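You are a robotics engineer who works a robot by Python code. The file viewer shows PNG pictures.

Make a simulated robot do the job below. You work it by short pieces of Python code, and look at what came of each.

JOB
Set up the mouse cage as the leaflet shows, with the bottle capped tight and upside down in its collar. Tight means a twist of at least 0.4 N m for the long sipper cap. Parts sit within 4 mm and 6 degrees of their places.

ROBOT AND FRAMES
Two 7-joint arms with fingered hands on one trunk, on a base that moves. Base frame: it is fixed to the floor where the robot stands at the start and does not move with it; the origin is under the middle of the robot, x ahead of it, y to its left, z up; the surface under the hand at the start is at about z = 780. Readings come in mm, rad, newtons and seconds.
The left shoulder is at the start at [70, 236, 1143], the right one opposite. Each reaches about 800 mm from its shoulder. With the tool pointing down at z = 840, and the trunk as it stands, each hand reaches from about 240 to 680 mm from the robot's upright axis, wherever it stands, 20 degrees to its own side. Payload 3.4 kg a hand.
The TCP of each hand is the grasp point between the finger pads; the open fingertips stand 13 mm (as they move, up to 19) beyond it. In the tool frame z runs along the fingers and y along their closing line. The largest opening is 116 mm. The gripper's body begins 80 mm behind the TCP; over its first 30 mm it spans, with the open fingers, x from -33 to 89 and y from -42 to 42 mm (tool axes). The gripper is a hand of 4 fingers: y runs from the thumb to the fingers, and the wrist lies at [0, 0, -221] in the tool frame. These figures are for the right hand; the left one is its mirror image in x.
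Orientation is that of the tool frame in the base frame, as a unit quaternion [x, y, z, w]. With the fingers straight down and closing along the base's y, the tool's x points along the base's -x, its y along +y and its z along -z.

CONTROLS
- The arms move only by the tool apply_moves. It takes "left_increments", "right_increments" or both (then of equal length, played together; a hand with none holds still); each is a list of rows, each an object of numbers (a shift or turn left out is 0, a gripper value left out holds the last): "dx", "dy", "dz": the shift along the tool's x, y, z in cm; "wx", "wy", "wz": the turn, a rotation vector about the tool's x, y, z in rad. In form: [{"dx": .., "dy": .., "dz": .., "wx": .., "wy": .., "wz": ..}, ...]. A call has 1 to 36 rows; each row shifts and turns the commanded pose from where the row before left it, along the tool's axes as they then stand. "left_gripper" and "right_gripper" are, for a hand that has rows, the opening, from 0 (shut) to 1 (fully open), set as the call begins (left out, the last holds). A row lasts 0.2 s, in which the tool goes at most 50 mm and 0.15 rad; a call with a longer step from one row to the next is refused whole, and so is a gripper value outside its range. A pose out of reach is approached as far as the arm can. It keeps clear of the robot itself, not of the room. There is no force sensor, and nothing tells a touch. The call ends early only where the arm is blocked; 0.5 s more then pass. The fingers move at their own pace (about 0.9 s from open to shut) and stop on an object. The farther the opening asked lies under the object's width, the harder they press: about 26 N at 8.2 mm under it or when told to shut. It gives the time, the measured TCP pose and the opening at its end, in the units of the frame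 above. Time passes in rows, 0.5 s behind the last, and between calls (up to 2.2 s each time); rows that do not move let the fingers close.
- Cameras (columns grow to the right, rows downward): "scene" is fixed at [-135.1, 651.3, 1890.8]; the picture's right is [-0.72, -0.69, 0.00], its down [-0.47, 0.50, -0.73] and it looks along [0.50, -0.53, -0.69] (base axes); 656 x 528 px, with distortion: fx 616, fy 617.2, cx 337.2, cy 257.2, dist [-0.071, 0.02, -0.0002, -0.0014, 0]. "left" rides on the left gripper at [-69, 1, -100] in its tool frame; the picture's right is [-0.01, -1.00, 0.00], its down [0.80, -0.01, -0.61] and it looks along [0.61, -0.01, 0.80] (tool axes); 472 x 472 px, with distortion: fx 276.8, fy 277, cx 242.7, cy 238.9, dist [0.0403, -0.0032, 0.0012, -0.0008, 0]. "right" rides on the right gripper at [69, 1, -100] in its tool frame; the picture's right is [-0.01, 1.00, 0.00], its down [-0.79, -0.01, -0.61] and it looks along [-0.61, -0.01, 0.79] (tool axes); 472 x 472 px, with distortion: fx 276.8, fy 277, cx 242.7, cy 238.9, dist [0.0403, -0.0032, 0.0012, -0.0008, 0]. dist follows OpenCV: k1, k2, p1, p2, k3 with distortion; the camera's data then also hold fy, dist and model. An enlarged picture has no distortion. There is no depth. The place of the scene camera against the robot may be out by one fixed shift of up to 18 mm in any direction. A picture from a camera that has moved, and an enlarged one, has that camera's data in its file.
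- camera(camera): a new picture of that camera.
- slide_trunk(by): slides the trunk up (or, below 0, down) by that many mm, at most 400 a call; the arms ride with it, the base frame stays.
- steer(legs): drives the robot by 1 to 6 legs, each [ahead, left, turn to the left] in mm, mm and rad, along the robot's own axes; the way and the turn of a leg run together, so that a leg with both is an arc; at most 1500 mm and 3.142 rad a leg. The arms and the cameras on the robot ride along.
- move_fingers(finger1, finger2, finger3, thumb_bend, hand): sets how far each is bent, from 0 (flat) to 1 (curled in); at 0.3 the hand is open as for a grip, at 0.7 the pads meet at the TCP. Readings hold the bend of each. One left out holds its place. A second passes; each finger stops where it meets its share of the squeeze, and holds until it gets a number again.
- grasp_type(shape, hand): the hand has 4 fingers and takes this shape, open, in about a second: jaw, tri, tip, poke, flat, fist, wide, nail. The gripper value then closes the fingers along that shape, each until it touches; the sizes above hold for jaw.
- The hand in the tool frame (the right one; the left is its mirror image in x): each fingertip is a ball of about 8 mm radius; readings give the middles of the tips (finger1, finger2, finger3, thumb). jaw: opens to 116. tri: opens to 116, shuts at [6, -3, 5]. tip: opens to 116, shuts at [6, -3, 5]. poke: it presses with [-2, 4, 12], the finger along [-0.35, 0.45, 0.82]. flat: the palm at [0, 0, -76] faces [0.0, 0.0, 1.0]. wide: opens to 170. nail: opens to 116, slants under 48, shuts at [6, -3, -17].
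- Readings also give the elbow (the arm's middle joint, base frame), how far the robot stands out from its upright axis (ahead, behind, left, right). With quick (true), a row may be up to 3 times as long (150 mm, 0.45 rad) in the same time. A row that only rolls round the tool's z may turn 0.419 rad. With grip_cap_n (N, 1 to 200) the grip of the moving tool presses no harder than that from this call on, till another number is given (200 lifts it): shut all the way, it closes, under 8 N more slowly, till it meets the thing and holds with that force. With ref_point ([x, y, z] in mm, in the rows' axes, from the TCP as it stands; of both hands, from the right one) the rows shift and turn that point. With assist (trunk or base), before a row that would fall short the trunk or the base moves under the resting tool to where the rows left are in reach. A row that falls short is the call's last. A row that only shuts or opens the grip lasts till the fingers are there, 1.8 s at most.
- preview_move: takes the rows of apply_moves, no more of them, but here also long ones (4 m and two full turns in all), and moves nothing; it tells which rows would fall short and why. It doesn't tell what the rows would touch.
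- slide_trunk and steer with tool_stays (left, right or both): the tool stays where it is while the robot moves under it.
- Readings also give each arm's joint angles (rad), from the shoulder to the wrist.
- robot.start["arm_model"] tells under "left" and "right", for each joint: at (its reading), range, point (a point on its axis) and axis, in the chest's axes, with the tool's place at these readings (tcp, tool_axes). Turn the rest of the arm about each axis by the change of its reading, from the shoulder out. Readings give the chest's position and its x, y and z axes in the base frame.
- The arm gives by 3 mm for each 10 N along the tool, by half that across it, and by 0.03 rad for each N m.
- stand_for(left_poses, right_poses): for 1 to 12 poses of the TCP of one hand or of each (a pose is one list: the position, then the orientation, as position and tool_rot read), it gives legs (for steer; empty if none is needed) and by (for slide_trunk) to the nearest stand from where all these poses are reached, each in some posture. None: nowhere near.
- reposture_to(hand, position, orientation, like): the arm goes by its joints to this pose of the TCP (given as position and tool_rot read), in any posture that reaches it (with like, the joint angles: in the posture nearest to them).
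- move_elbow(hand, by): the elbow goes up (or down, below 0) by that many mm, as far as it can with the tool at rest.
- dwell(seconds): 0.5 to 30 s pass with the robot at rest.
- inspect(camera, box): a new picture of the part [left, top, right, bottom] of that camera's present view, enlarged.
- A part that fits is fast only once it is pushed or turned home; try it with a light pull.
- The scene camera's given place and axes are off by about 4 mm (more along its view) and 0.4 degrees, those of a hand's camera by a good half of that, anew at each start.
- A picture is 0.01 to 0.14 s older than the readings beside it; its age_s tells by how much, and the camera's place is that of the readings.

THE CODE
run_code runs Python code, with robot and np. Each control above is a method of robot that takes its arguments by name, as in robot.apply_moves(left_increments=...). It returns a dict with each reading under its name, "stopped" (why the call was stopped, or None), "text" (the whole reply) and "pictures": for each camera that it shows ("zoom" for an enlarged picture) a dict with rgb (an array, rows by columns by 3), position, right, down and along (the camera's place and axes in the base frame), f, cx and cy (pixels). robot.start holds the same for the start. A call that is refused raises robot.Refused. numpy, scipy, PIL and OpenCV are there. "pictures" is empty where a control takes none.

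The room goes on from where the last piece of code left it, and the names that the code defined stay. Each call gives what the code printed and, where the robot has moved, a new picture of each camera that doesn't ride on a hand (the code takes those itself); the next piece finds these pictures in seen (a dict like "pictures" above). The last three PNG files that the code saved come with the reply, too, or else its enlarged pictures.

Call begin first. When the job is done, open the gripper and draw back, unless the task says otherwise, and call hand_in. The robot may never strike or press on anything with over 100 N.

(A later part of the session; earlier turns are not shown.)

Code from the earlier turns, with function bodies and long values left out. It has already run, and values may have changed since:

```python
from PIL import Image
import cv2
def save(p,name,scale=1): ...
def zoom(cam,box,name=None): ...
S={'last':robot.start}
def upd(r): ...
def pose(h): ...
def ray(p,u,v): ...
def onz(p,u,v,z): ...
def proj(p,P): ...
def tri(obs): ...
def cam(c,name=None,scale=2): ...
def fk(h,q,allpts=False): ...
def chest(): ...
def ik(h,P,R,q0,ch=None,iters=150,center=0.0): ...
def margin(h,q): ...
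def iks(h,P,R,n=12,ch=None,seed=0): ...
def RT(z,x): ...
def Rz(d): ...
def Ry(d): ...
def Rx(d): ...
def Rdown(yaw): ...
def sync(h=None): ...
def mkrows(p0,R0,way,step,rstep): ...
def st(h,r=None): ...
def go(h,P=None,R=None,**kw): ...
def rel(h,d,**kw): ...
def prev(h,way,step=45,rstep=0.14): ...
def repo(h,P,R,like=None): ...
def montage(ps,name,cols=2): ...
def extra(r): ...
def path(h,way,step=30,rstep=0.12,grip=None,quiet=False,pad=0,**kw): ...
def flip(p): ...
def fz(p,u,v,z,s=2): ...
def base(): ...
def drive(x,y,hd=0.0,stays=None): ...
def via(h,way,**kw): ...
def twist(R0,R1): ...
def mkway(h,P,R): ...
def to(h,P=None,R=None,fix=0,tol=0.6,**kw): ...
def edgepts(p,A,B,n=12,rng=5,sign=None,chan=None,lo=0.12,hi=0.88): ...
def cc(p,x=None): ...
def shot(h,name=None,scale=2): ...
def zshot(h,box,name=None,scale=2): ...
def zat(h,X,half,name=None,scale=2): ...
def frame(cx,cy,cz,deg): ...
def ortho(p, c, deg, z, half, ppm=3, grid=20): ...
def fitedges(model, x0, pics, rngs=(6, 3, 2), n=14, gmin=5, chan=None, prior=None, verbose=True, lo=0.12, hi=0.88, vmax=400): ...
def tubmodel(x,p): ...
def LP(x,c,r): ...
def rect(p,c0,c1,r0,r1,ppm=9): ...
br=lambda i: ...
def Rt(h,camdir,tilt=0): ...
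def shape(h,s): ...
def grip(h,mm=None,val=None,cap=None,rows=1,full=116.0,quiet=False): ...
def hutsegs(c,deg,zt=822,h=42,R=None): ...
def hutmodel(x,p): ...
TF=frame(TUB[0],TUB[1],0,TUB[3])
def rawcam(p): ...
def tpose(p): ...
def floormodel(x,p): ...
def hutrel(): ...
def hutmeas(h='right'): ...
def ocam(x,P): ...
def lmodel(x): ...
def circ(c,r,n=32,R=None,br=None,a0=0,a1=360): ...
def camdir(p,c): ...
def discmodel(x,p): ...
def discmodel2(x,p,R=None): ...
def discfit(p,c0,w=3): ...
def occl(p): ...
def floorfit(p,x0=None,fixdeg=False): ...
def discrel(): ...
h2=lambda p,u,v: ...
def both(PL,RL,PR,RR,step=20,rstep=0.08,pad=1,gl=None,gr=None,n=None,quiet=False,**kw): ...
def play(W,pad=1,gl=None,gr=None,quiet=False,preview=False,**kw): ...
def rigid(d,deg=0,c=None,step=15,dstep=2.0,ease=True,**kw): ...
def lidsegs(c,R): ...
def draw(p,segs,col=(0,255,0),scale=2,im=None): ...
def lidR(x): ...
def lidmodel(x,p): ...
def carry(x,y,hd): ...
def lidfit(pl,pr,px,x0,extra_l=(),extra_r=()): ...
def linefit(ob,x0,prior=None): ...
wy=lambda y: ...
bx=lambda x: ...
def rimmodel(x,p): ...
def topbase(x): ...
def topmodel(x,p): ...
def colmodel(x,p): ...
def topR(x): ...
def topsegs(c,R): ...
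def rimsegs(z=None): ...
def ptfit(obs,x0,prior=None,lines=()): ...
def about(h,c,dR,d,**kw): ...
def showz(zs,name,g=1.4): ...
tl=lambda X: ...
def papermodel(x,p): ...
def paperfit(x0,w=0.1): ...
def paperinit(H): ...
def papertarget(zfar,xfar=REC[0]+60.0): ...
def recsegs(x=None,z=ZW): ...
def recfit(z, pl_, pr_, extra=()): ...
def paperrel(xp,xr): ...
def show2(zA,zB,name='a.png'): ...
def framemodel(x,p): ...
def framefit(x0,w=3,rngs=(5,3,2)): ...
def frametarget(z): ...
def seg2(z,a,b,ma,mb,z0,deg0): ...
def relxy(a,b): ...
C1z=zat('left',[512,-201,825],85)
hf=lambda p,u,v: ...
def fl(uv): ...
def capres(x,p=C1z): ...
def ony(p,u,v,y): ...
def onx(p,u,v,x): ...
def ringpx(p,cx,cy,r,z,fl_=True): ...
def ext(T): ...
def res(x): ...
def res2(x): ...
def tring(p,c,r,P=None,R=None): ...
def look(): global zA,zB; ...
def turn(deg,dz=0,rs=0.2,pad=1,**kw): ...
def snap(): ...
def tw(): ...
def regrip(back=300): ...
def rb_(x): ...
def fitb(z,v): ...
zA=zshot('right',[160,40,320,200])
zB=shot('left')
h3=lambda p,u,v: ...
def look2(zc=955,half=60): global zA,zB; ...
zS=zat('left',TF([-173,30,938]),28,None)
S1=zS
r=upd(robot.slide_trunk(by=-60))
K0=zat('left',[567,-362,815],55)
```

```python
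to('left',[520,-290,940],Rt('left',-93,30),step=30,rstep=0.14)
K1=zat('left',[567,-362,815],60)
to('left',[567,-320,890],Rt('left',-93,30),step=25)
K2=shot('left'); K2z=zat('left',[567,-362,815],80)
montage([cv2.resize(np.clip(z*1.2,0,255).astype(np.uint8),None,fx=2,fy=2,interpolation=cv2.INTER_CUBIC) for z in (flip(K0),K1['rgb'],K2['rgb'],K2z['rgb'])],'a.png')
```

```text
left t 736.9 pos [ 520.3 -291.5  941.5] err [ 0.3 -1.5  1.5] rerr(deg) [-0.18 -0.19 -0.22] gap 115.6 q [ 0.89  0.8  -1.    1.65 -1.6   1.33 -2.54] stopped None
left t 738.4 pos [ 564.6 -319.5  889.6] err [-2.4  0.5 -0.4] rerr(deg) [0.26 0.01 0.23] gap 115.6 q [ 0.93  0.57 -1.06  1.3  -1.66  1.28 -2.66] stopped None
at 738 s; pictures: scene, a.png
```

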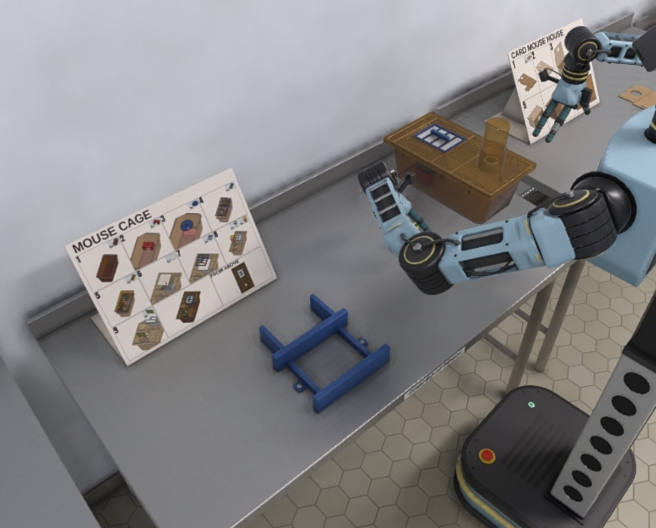

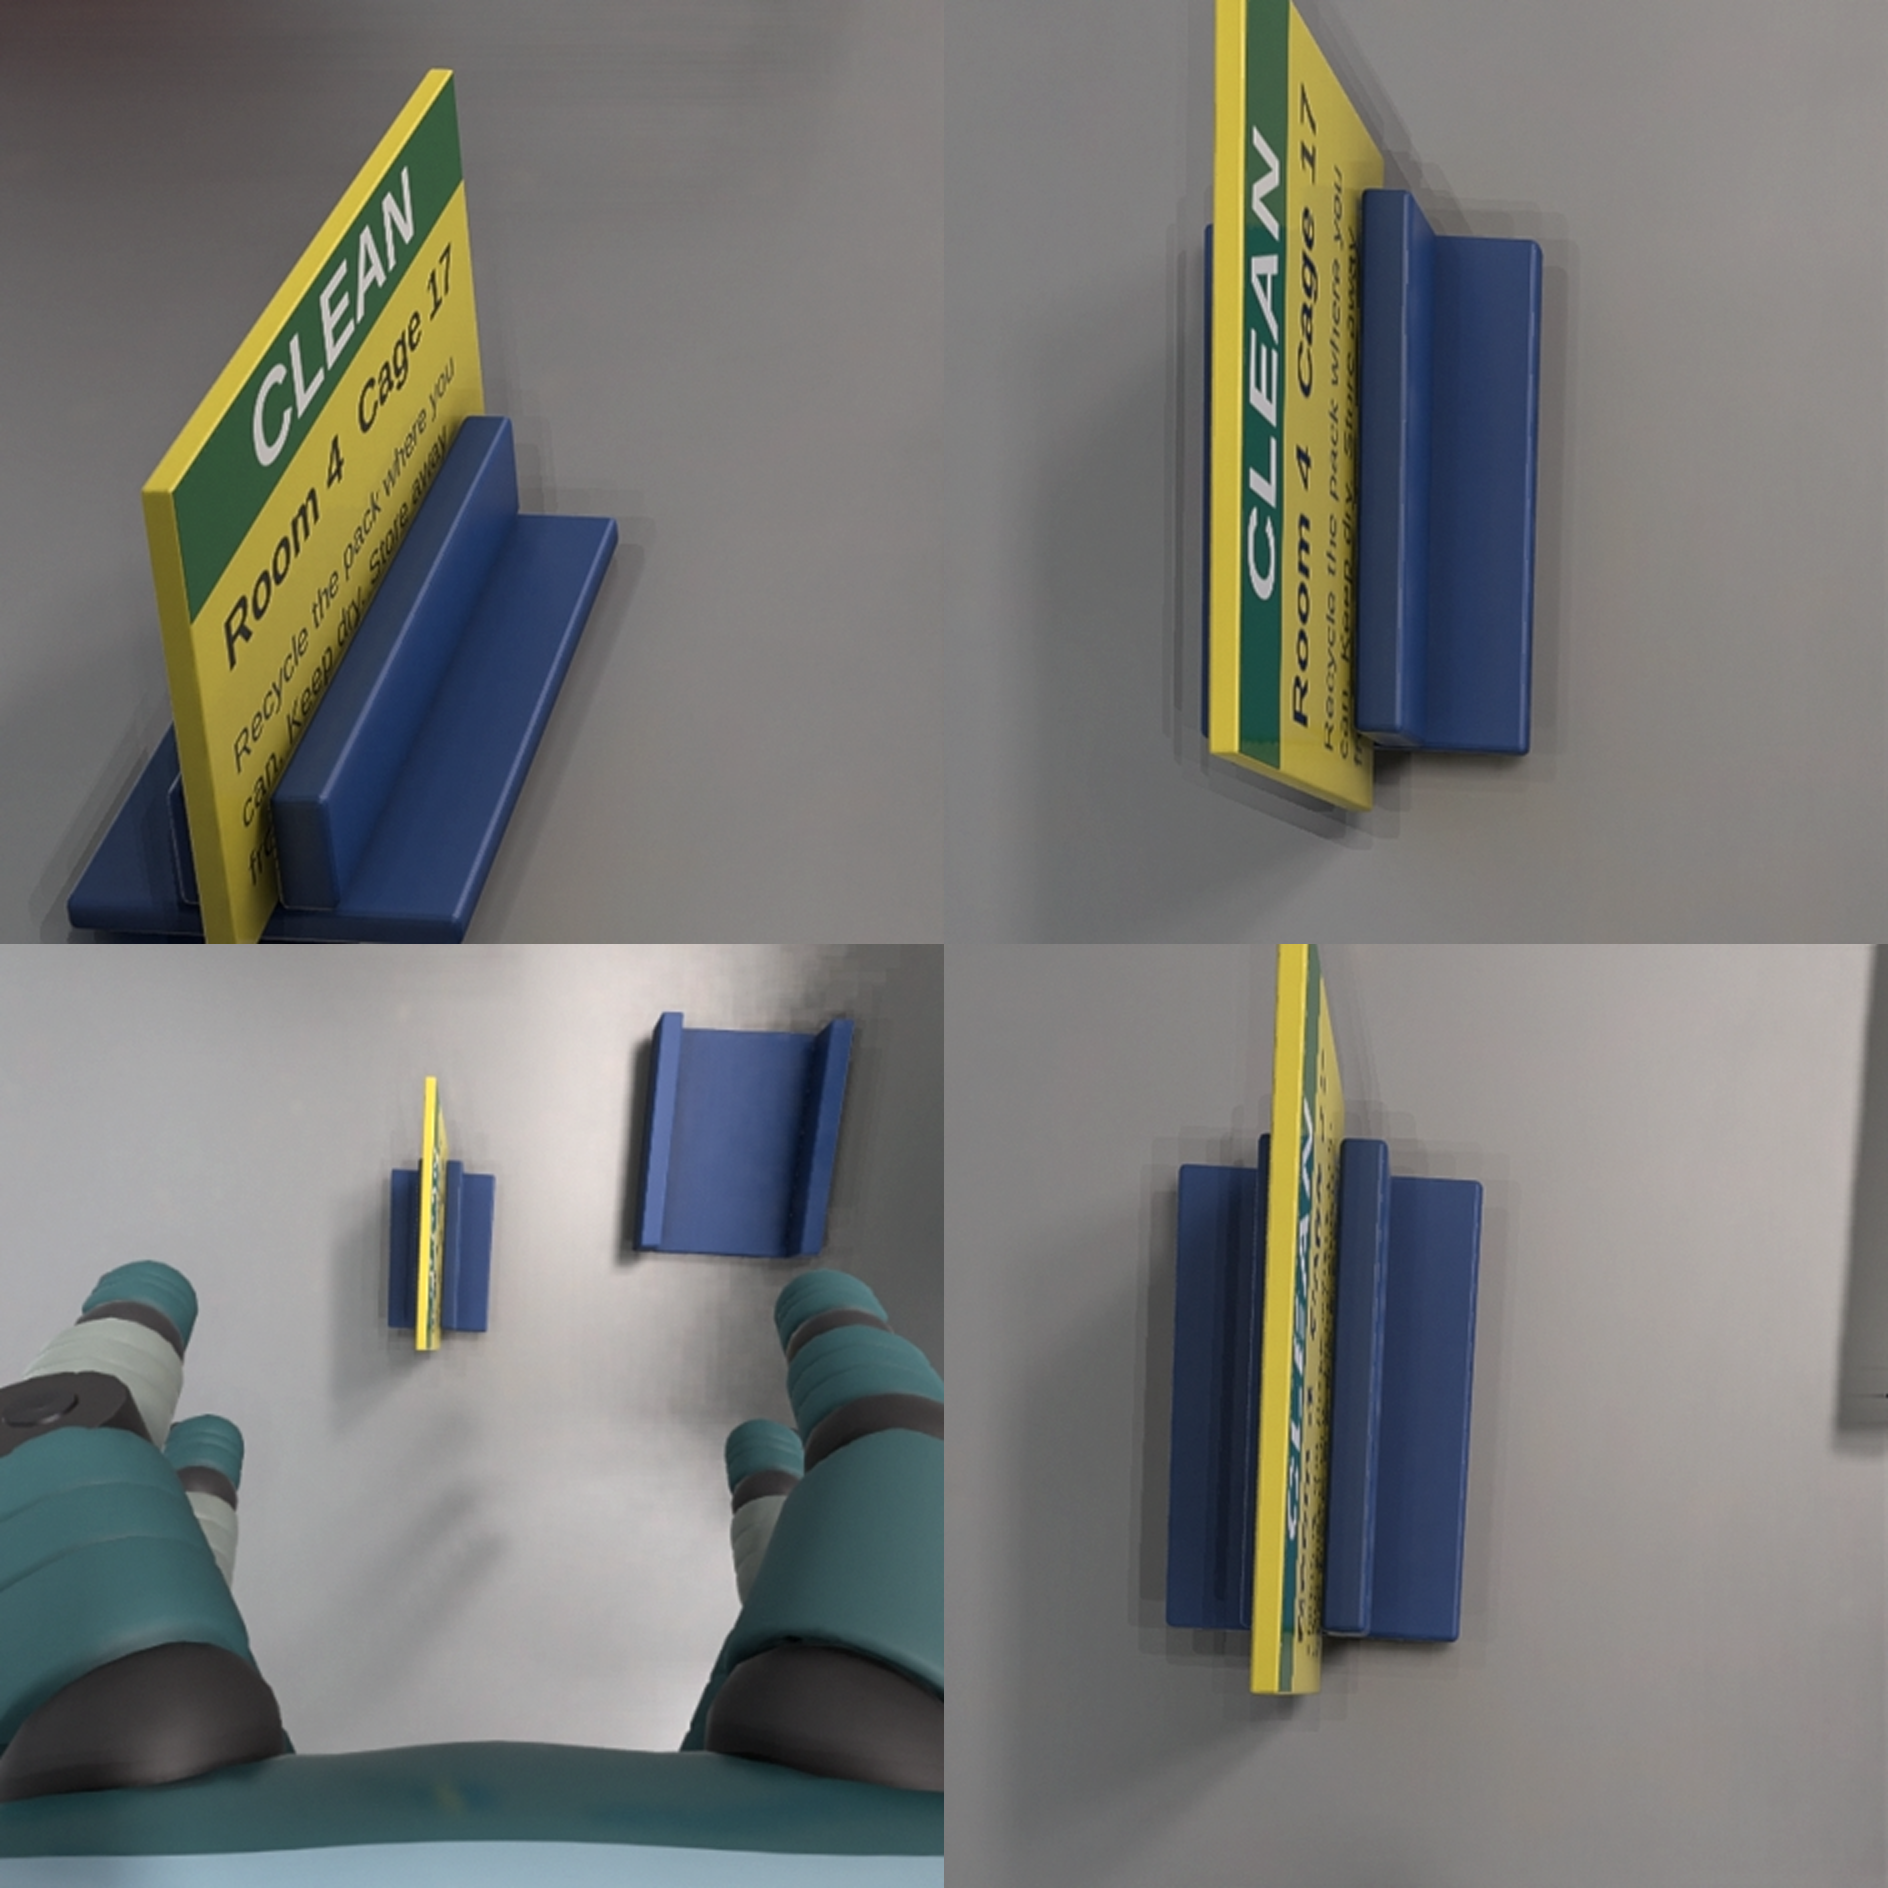

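```python
cA,e=tri([hf(K0,157,490),h2(K1,280,752),h2(K2z,320,748)]); print('top +y',cA,e)
cB,e=tri([hf(K0,441,70),h2(K2,431,133)]); print('top -y',cB,e, tri([hf(K0,441,70),h2(K2,431,133),hf(C1z,228,61)]))
cC,e=tri([h2(K1,428,810),h2(K2z,376,748),hf(C1z,154,376)]); print('bot +y front',cC,e)
for z in (cA[2],): 
    a=onz(*h2(K2,421,404),z); b=onz(*h2(K2,431,133),z); print(a,b,np.linalg.norm(a-b),np.degrees(np.arctan2((b-a)[1],(b-a)[0])))
    print('thick',np.linalg.norm(onz(*h2(K2z,307,748),z)-onz(*h2(K2z,333,748),z)))
print('bottom',onz(*h2(K1,428,810),782.3),onz(*h2(K1,440,157),782.3))
# slot from side zoom (flipped 2x)
pts={'back outer':(416,799),'back inner':(468,799),'front inner':(549,800),'front outer':(600,801),'far back outer':(177,228)}
Z={k:onz(*hf(S1,*v),920.2) for k,v in pts.items()}
for k,v in Z.items(): print(k,v,tl(v))
y0=Z['back outer'][1]
print('tops',ony(*hf(S1,455,318),y0),ony(*hf(S1,577,448),y0),ony(*hf(S1,618,585),y0))
```

```text
top +y [ 583.99 -330.48  838.66] [1.2, 0.5, 0.7]
top -y [ 577.54 -406.17  838.64] [1.2, 1.2] (array([ 577.41, -405.35,  839.89]), [1.4, 1.3, 0.6])
bot +y front [ 582.08 -330.33  784.97] [0.7, 0.8, 1.4]
[ 583.4  -331.28  838.66] [ 576.37 -406.61  838.66] 75.65314526093627 -95.3292660189163
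thick 2.666060373678958
bottom [ 581.98 -330.36  782.3 ] [ 574.88 -406.43  782.3 ]
back outer [ 467.58 -602.77  920.2 ] [-169.87   36.07  920.2 ]
back inner [ 464.6  -602.68  920.2 ] [-172.86   36.    920.2 ]
front inner [ 459.98 -602.43  920.2 ] [-177.48   36.01  920.2 ]
front outer [ 457.09 -602.23  920.2 ] [-180.38   36.06  920.2 ]
far back outer [ 463.2  -688.55  920.2 ] [-169.69  -49.82  920.2 ]
tops [ 467.69 -602.77  950.08] [ 460.17 -602.77  942.1 ] [ 457.09 -602.77  933.59]
at 738 s; pictures: none, as the robot has not moved
```

```python
cdir=-95.3; u=np.array([np.cos(np.radians(cdir)),np.sin(np.radians(cdir)),0])
RC=Rt('left',cdir,30); PIN=np.array([-19,0,4.])
cA=np.array([583.6,-331.0,838.7]); pin=cA+u*11+[0,0,-9.5]; TC=pin-RC@PIN; print(pin,TC)
grip('left',30,rows=1,quiet=True)
to('left',TC+[0,0,35],RC,step=20,fix=1)
K3=zshot('left',[120,0,360,240],'a.png')
```

```text
[ 582.58 -341.95  829.2 ] [ 584.29 -323.58  823.16]
left t 742.2 pos [ 585.  -322.3  857.5] err [ 0.71  1.28 -0.66] rerr(deg) [ 0.24  0.43 -0.27] gap 29.4 q [ 0.95  0.44 -1.07  1.03 -1.64  1.27 -2.85] stopped None
at 742 s; pictures: scene, a.png
```

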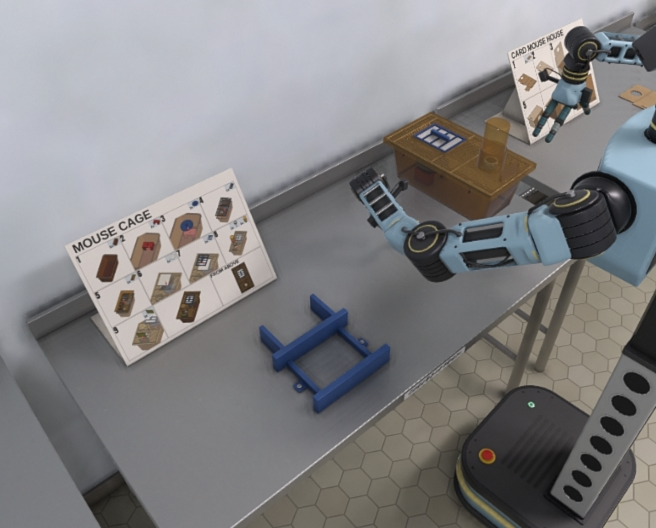

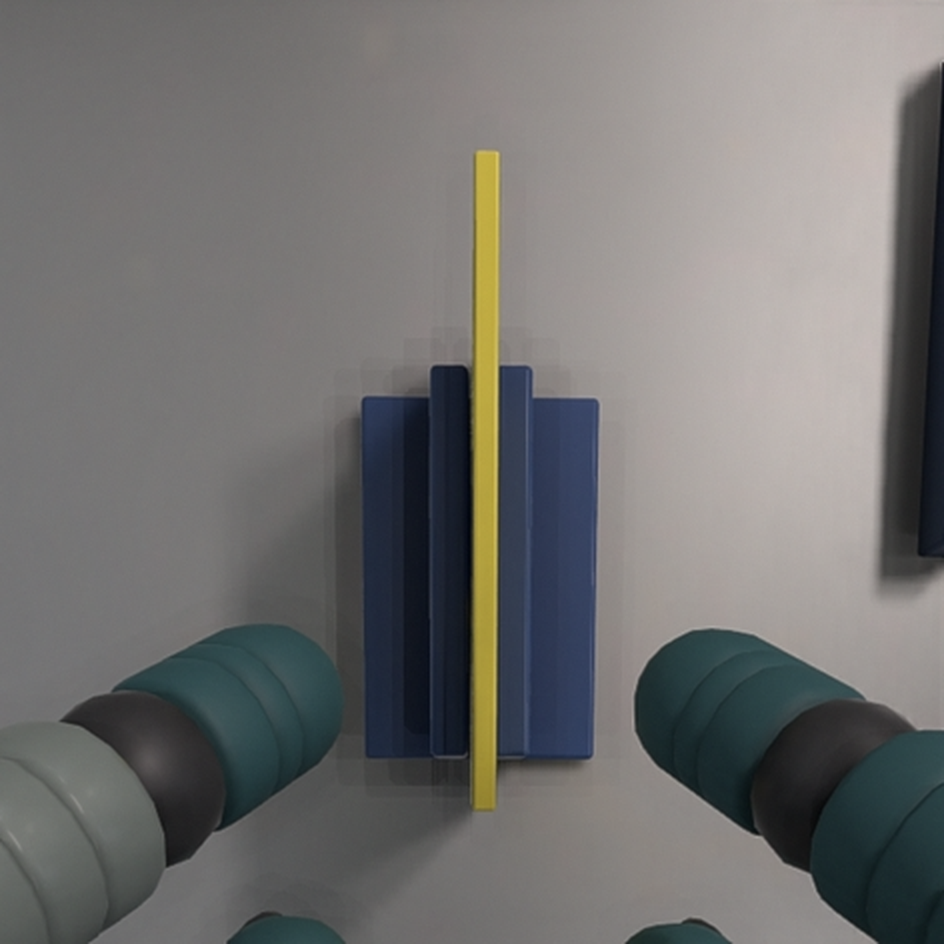

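```python
a=onz(*h2(K3,484,810),838.7); b=onz(*h2(K3,487,151),838.7); print(a,b,np.linalg.norm(a-b))
P,R=pose('left'); want=a+u*11+[0,0,-9.5]-R@PIN; d=want-P; print(d)
sync('left'); rel('left',d,step=8,pad=1)
grip('left',12,cap=12,rows=2)
K4=zshot('left',[120,0,360,240])
zs_=zoom('scene',[350,170,460,258])
save(K4,'a.png',2); save(zs_,'b.png',1)
```

```text
[ 583.03 -329.85  838.7 ] [ 576.04 -406.    838.7 ] 76.47365979455506
[ -1.24  -0.11 -34.27]
left t 743.7 pos [ 583.9 -321.9  823.5] err [0.14 0.51 0.27] rerr(deg) [-0.07  0.08 -0.02] gap 29.4 q [ 0.92  0.39 -1.09  0.92 -1.64  1.22 -2.93] stopped None
left gap 11.8 bend [0.67, 0.67, 0.67, 0.66] tips [[-19.9, 12.6, 4.4], [19.4, 13.5, 3.6], [18.9, -13.5, 4.1], [-18.6, -13.5, 5.4]] pos [583.8, -322.0, 823.6] {} None
at 745 s; pictures: scene, a.png, b.png
```

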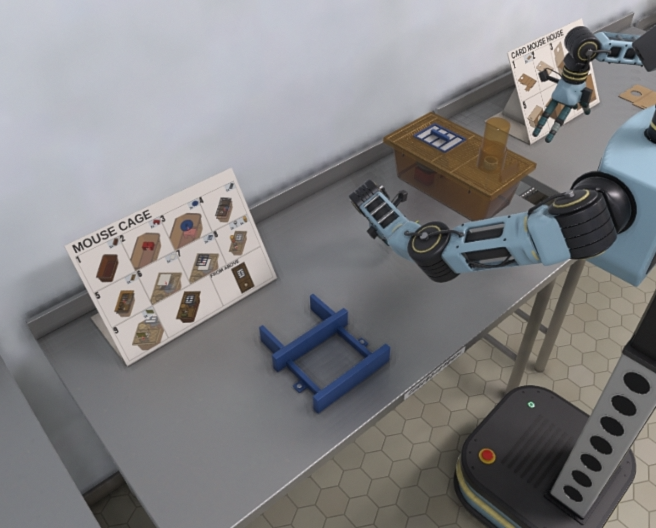

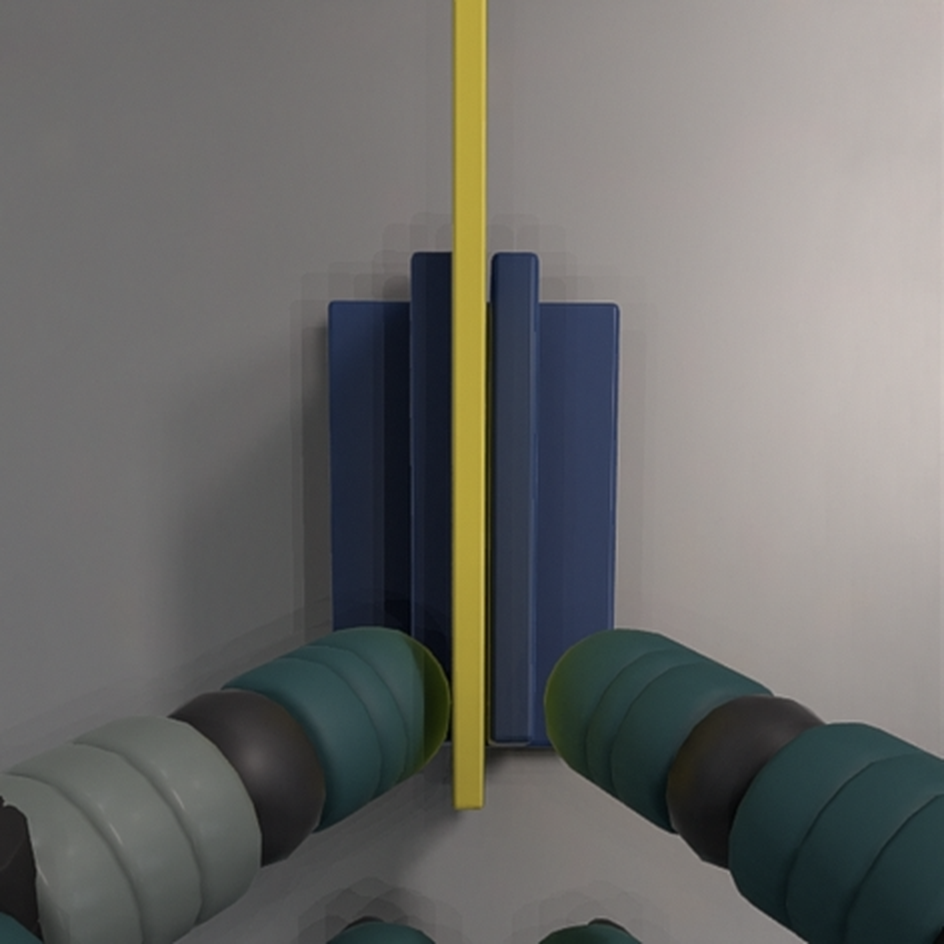

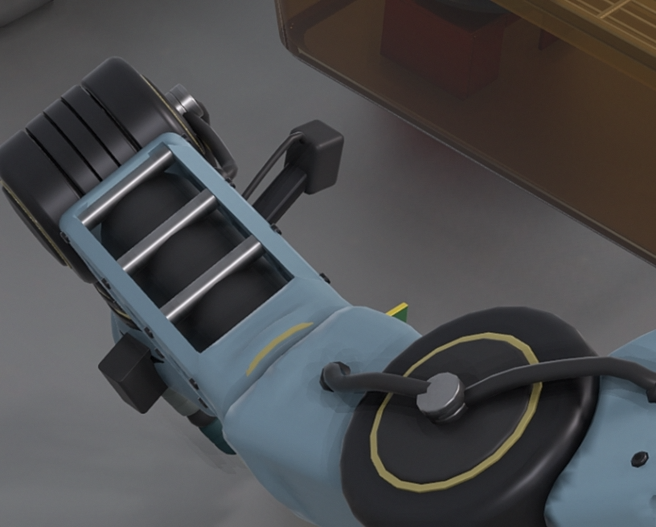

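```python
rel('left',[2.4,-0.2,0],step=2,pad=1)
K4=zshot('left',[120,0,360,240])
grip('left',0,cap=15,rows=4)
K5=zshot('left',[120,0,360,240])
montage([cv2.resize(np.clip(z['rgb']*1.2,0,255).astype(np.uint8),None,fx=2,fy=2,interpolation=cv2.INTER_CUBIC) for z in (K4,K5)],'a.png')
```

```text
left t 745.8 pos [ 586.  -324.3  823. ] err [-0.16 -1.69 -0.23] rerr(deg) [-0.07  0.08 -0.02] gap 11.8 q [ 0.93  0.38 -1.09  0.9  -1.64  1.22 -2.94] stopped None
left gap 0.3 bend [0.7, 0.72, 0.72, 0.7] tips [[-18.4, 8.4, 5.3], [19.0, 5.2, 4.3], [19.2, -5.5, 2.6], [-18.2, -4.6, 3.9]] pos [586.1, -324.2, 823.0] {} None
at 747 s; pictures: scene, a.png
```

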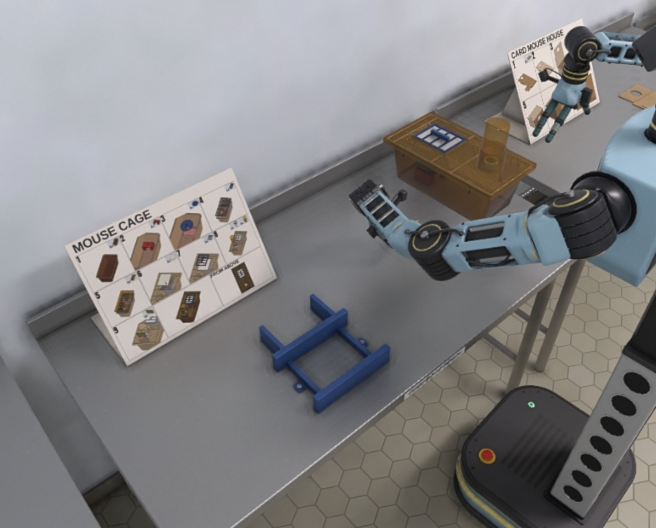

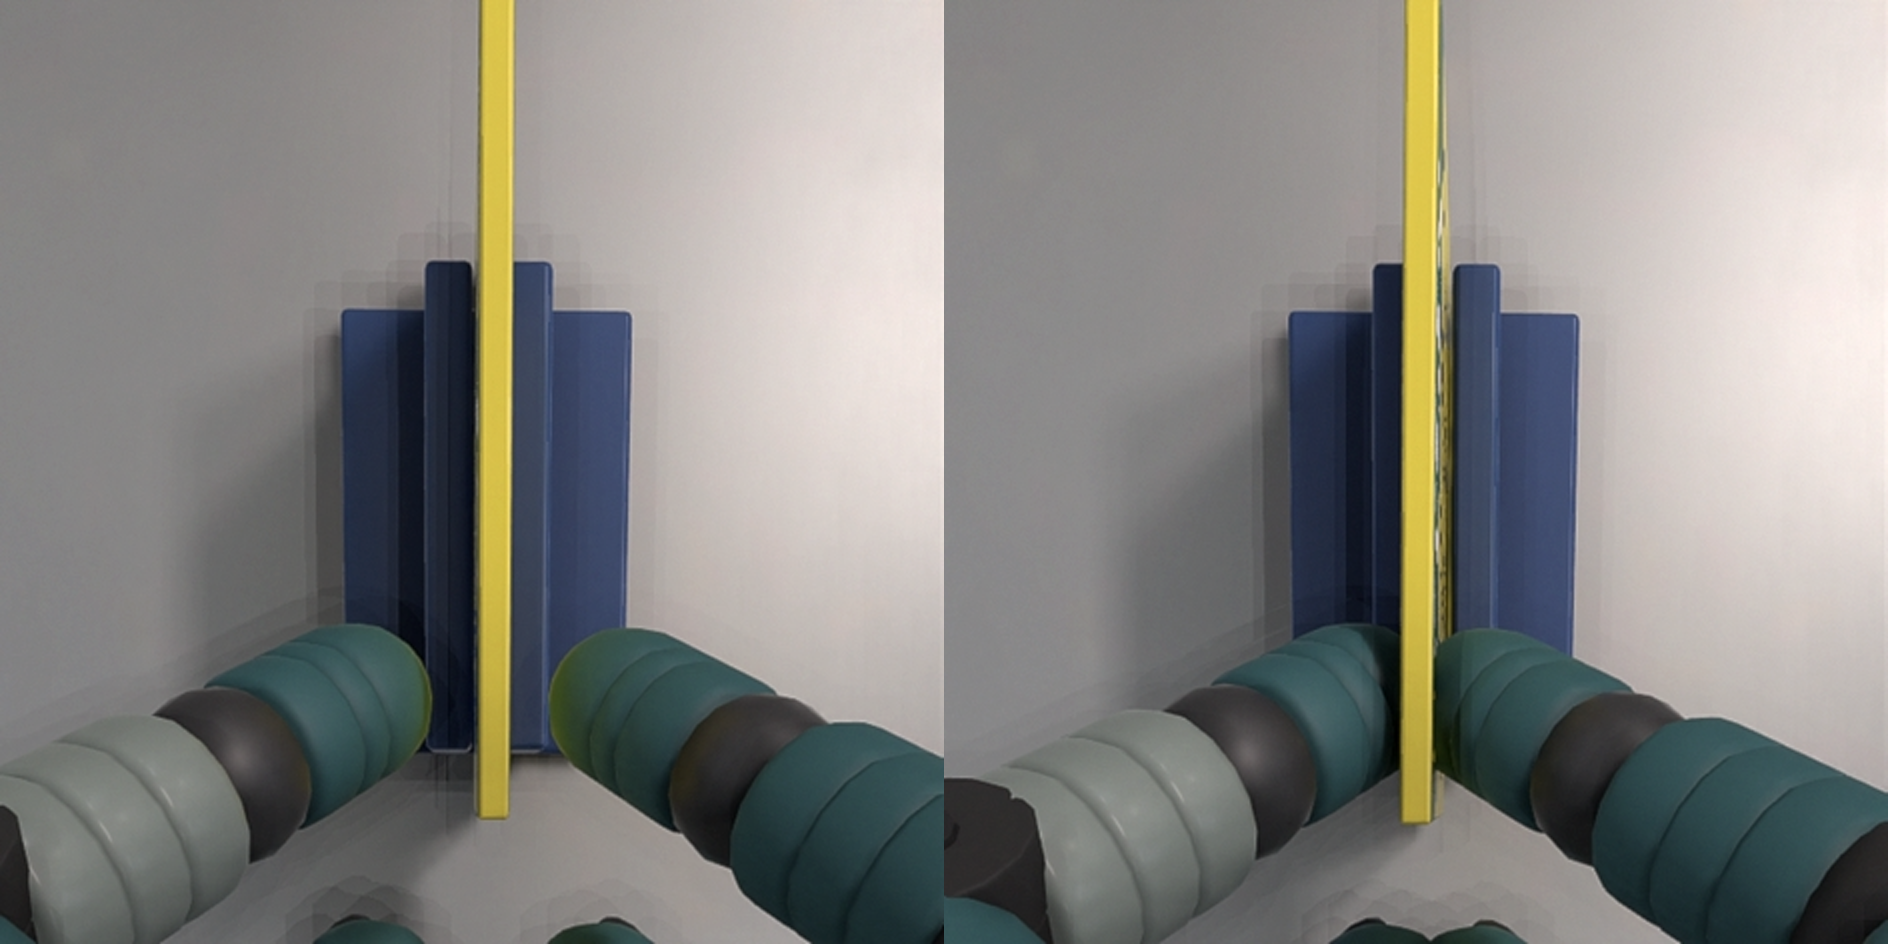

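```python
rel('left',[-1.0,0,8],step=3,pad=1)
K6=shot('left')
upd(robot.dwell(seconds=4))
K7=shot('left'); print(S['last']['left_fingertips'])
montage([cv2.resize(np.clip(z['rgb'][:240,120:360]*1.2,0,255).astype(np.uint8),None,fx=3.9,fy=3.9,interpolation=cv2.INTER_CUBIC) for z in (K6,K7)],'a.png')
```

```text
left t 748.2 pos [ 584.9 -322.4  832.1] err [-0.26  0.21  0.87] rerr(deg) [ 0.07 -0.08  0.02] gap 0.3 q [ 0.93  0.4  -1.09  0.95 -1.64  1.23 -2.91] stopped None
[[-18.4, 8.4, 5.3], [19.0, 5.2, 4.3], [19.2, -5.5, 2.6], [-18.2, -4.6, 3.9]]
at 752 s; pictures: scene, a.png
```

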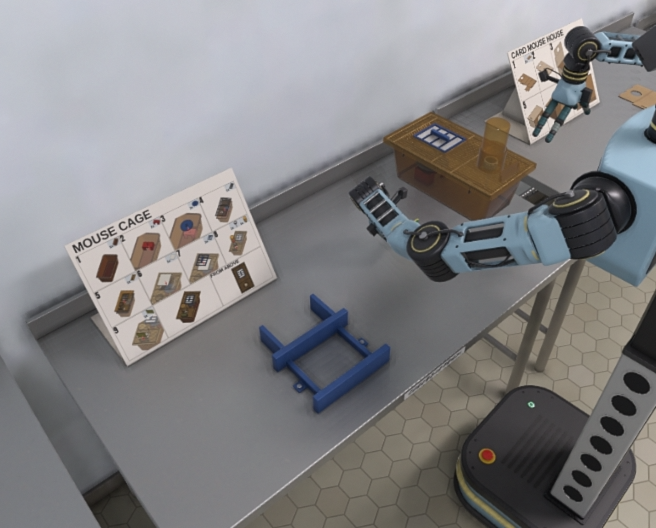

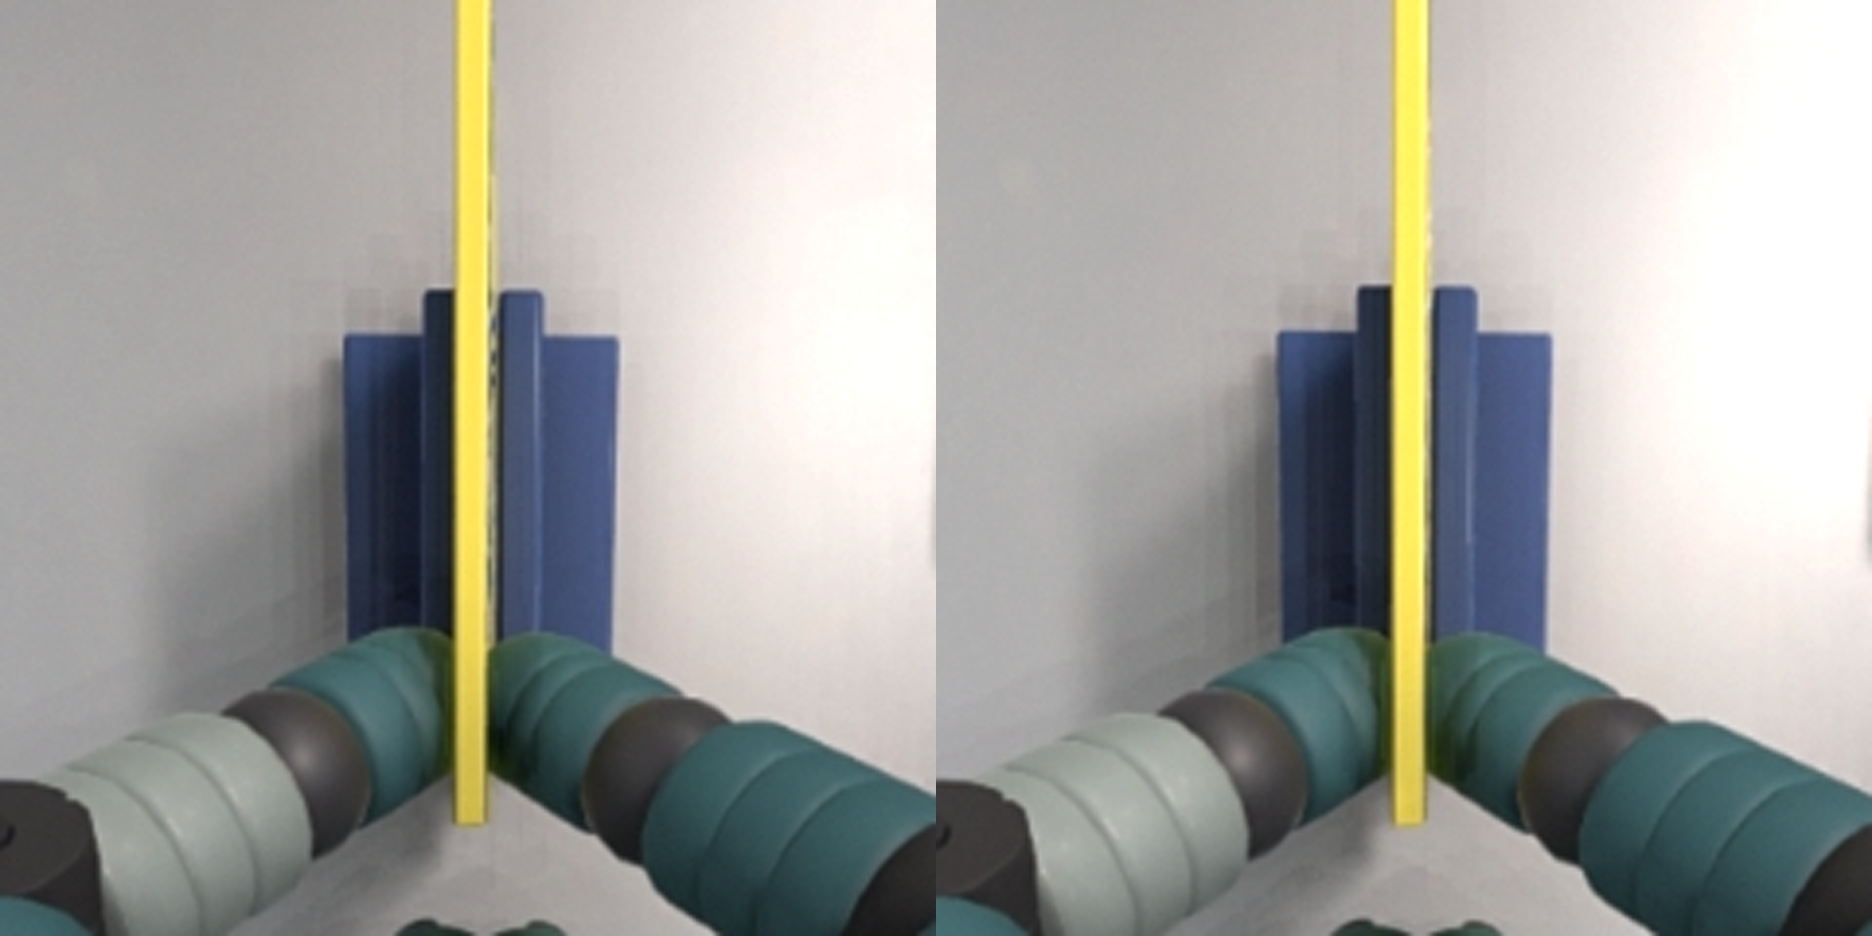

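```python
rel('left',[0,0,24],step=6)
to('left',[520,-350,1025],Rt('left',-93.05,30),step=20)
to('right',[385,-700,1075],step=25)
drive(-15,-420,0)
RV=Rt('right',177,-10)
print([(o[0].round(2),round(o[1],2),o[2].round()) for o in iks('right',[360,-640,955],RV,n=5)])
print([(o[0].round(2),round(o[1],2),o[2].round()) for o in iks('left',[465,-595,965],Rt('left',-93,30),n=1)])
K8=shot('left','a.png')
```

```text
left t 753.5 pos [ 584.6 -322.7  855.7] err [-0.56 -0.09  0.47] rerr(deg) [0. 0. 0.] gap 0.3 q [ 0.95  0.44 -1.08  1.03 -1.64  1.26 -2.85] stopped None
left t 756.0 pos [ 518.8 -350.7 1024.3] err [-1.2 -0.7 -0.7] rerr(deg) [-0.02 -0.19 -0.17] gap 0.3 q [ 1.07  0.67 -1.    1.7  -1.59  1.45 -2.3 ] stopped None
right t 757.2 pos [ 384.3 -699.6 1072.7] err [-0.7  0.4 -2.3] rerr(deg) [0. 0. 0.] gap 167.6 q [ 1.77  1.38 -1.59  2.29 -1.43  1.69 -0.61] stopped None
base [ -16.7  -422.5    -0.01] stopped None {} out [540.0, 263.0, 463.0, 564.0]
left [ 470.5 -355.7 1025.8]
right [ 336.5 -705.5 1074.3]
[(array([ 0.69,  1.09, -0.91,  2.34, -2.1 ,  1.63,  2.69]), 0.18, array([ 156., -892., 1141.])), (array([ 1.19,  1.18, -1.44,  2.34, -1.99,  1.45,  2.78]), 0.18, array([ 172., -902., 1199.]))]
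[(array([ 1.33, -0.01, -1.51,  1.12, -1.55,  1.06, -2.13]), 0.39, array([ 319., -221., 1179.]))]
at 759 s; pictures: scene, a.png
```

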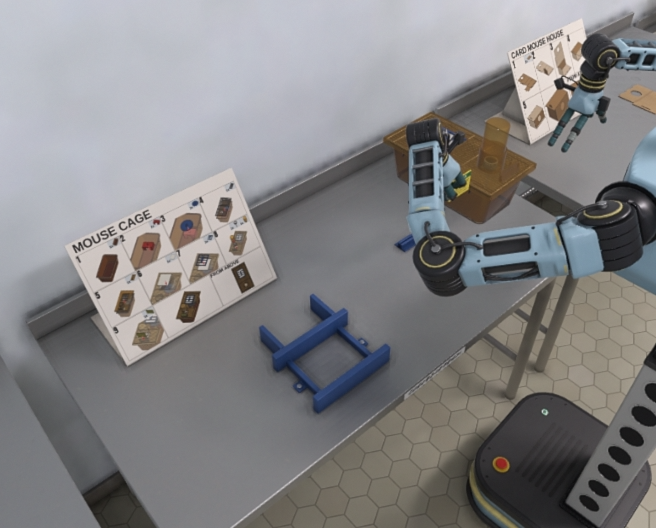

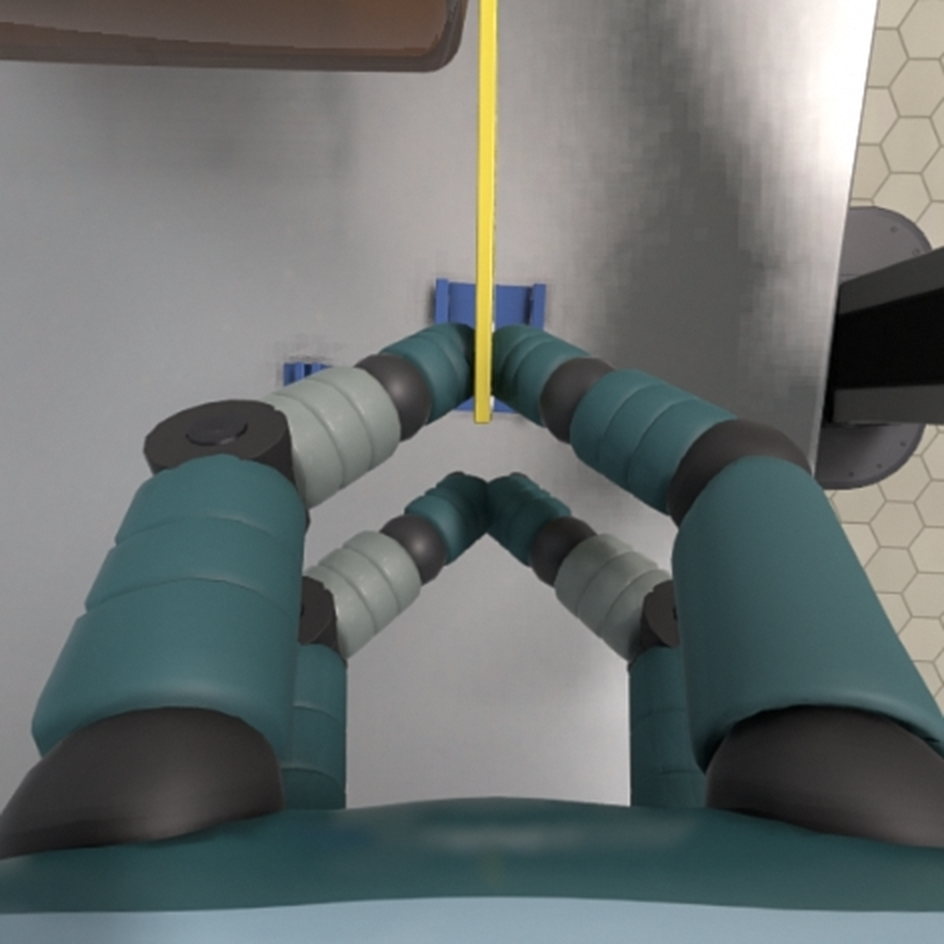

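```python
to('right',[350,-670,1060],Rt('right',-90,0),step=25,rstep=0.14)
to('right',[355,-650,1030],RV,step=25,rstep=0.14)
to('right',[355,-645,955],RV,step=25)
V0=zat('right',TF([-175,0,940]),75)
RC2=Rt('left',-93.05,30); pinT=TF([-175.2,27,0]); pinT[2]=922.4+45.5; TS=pinT-RC2@PIN; print(TS)
to('left',[TS[0]-12,-480,1020],RC2,step=25)
to('left',[TS[0]-6,TS[1],1012],RC2,step=15)
def look3(zc=965,half=85):
    global zA,zB
    zA=zshot('left',[120,0,360,240]); zB=zat('right',TF([-175,0,zc]),half)
    montage([cv2.resize(np.clip(z['rgb']*1.3,0,255).astype(np.uint8),None,fx=2,fy=2,interpolation=cv2.INTER_CUBIC) for z in (zA,zB)],'a.png')
look3(975,130); save(V0,'b.png',2)
```

```text
right t 761.4 pos [ 353.2 -669.  1059.8] err [ 3.2  1.  -0.2] rerr(deg) [0.16 0.49 0.  ] gap 167.6 q [ 1.7   1.24 -1.59  2.26 -1.47  1.63  1.01] stopped None
right t 764.5 pos [ 355.5 -651.1 1029.6] err [ 0.5 -1.1 -0.4] rerr(deg) [-0.23 -0.67  0.22] gap 167.6 q [ 1.58  1.26 -1.59  2.42 -1.76  1.5   2.78] stopped None
right t 765.7 pos [ 355.1 -644.2  954.6] err [ 0.1  0.8 -0.4] rerr(deg) [0.04 0.24 0.01] gap 167.6 q [ 1.43  1.21 -1.7   2.37 -1.96  1.37  2.82] stopped None
[ 462.76 -593.12  961.86]
left t 767.4 pos [ 450.3 -480.6 1019.8] err [-0.46 -0.6  -0.2 ] rerr(deg) [ 0.16 -0.06 -0.29] gap 0.3 q [ 1.13  0.37 -1.13  1.63 -1.73  1.38 -2.06] stopped None
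left t 769.5 pos [ 457.7 -592.  1011.1] err [ 0.94  1.12 -0.9 ] rerr(deg) [-0.1  -0.18  0.16] gap 0.3 q [ 1.21  0.   -1.22  1.27 -1.8   1.3  -2.04] stopped None
at 769 s; pictures: scene, a.png, b.png
```

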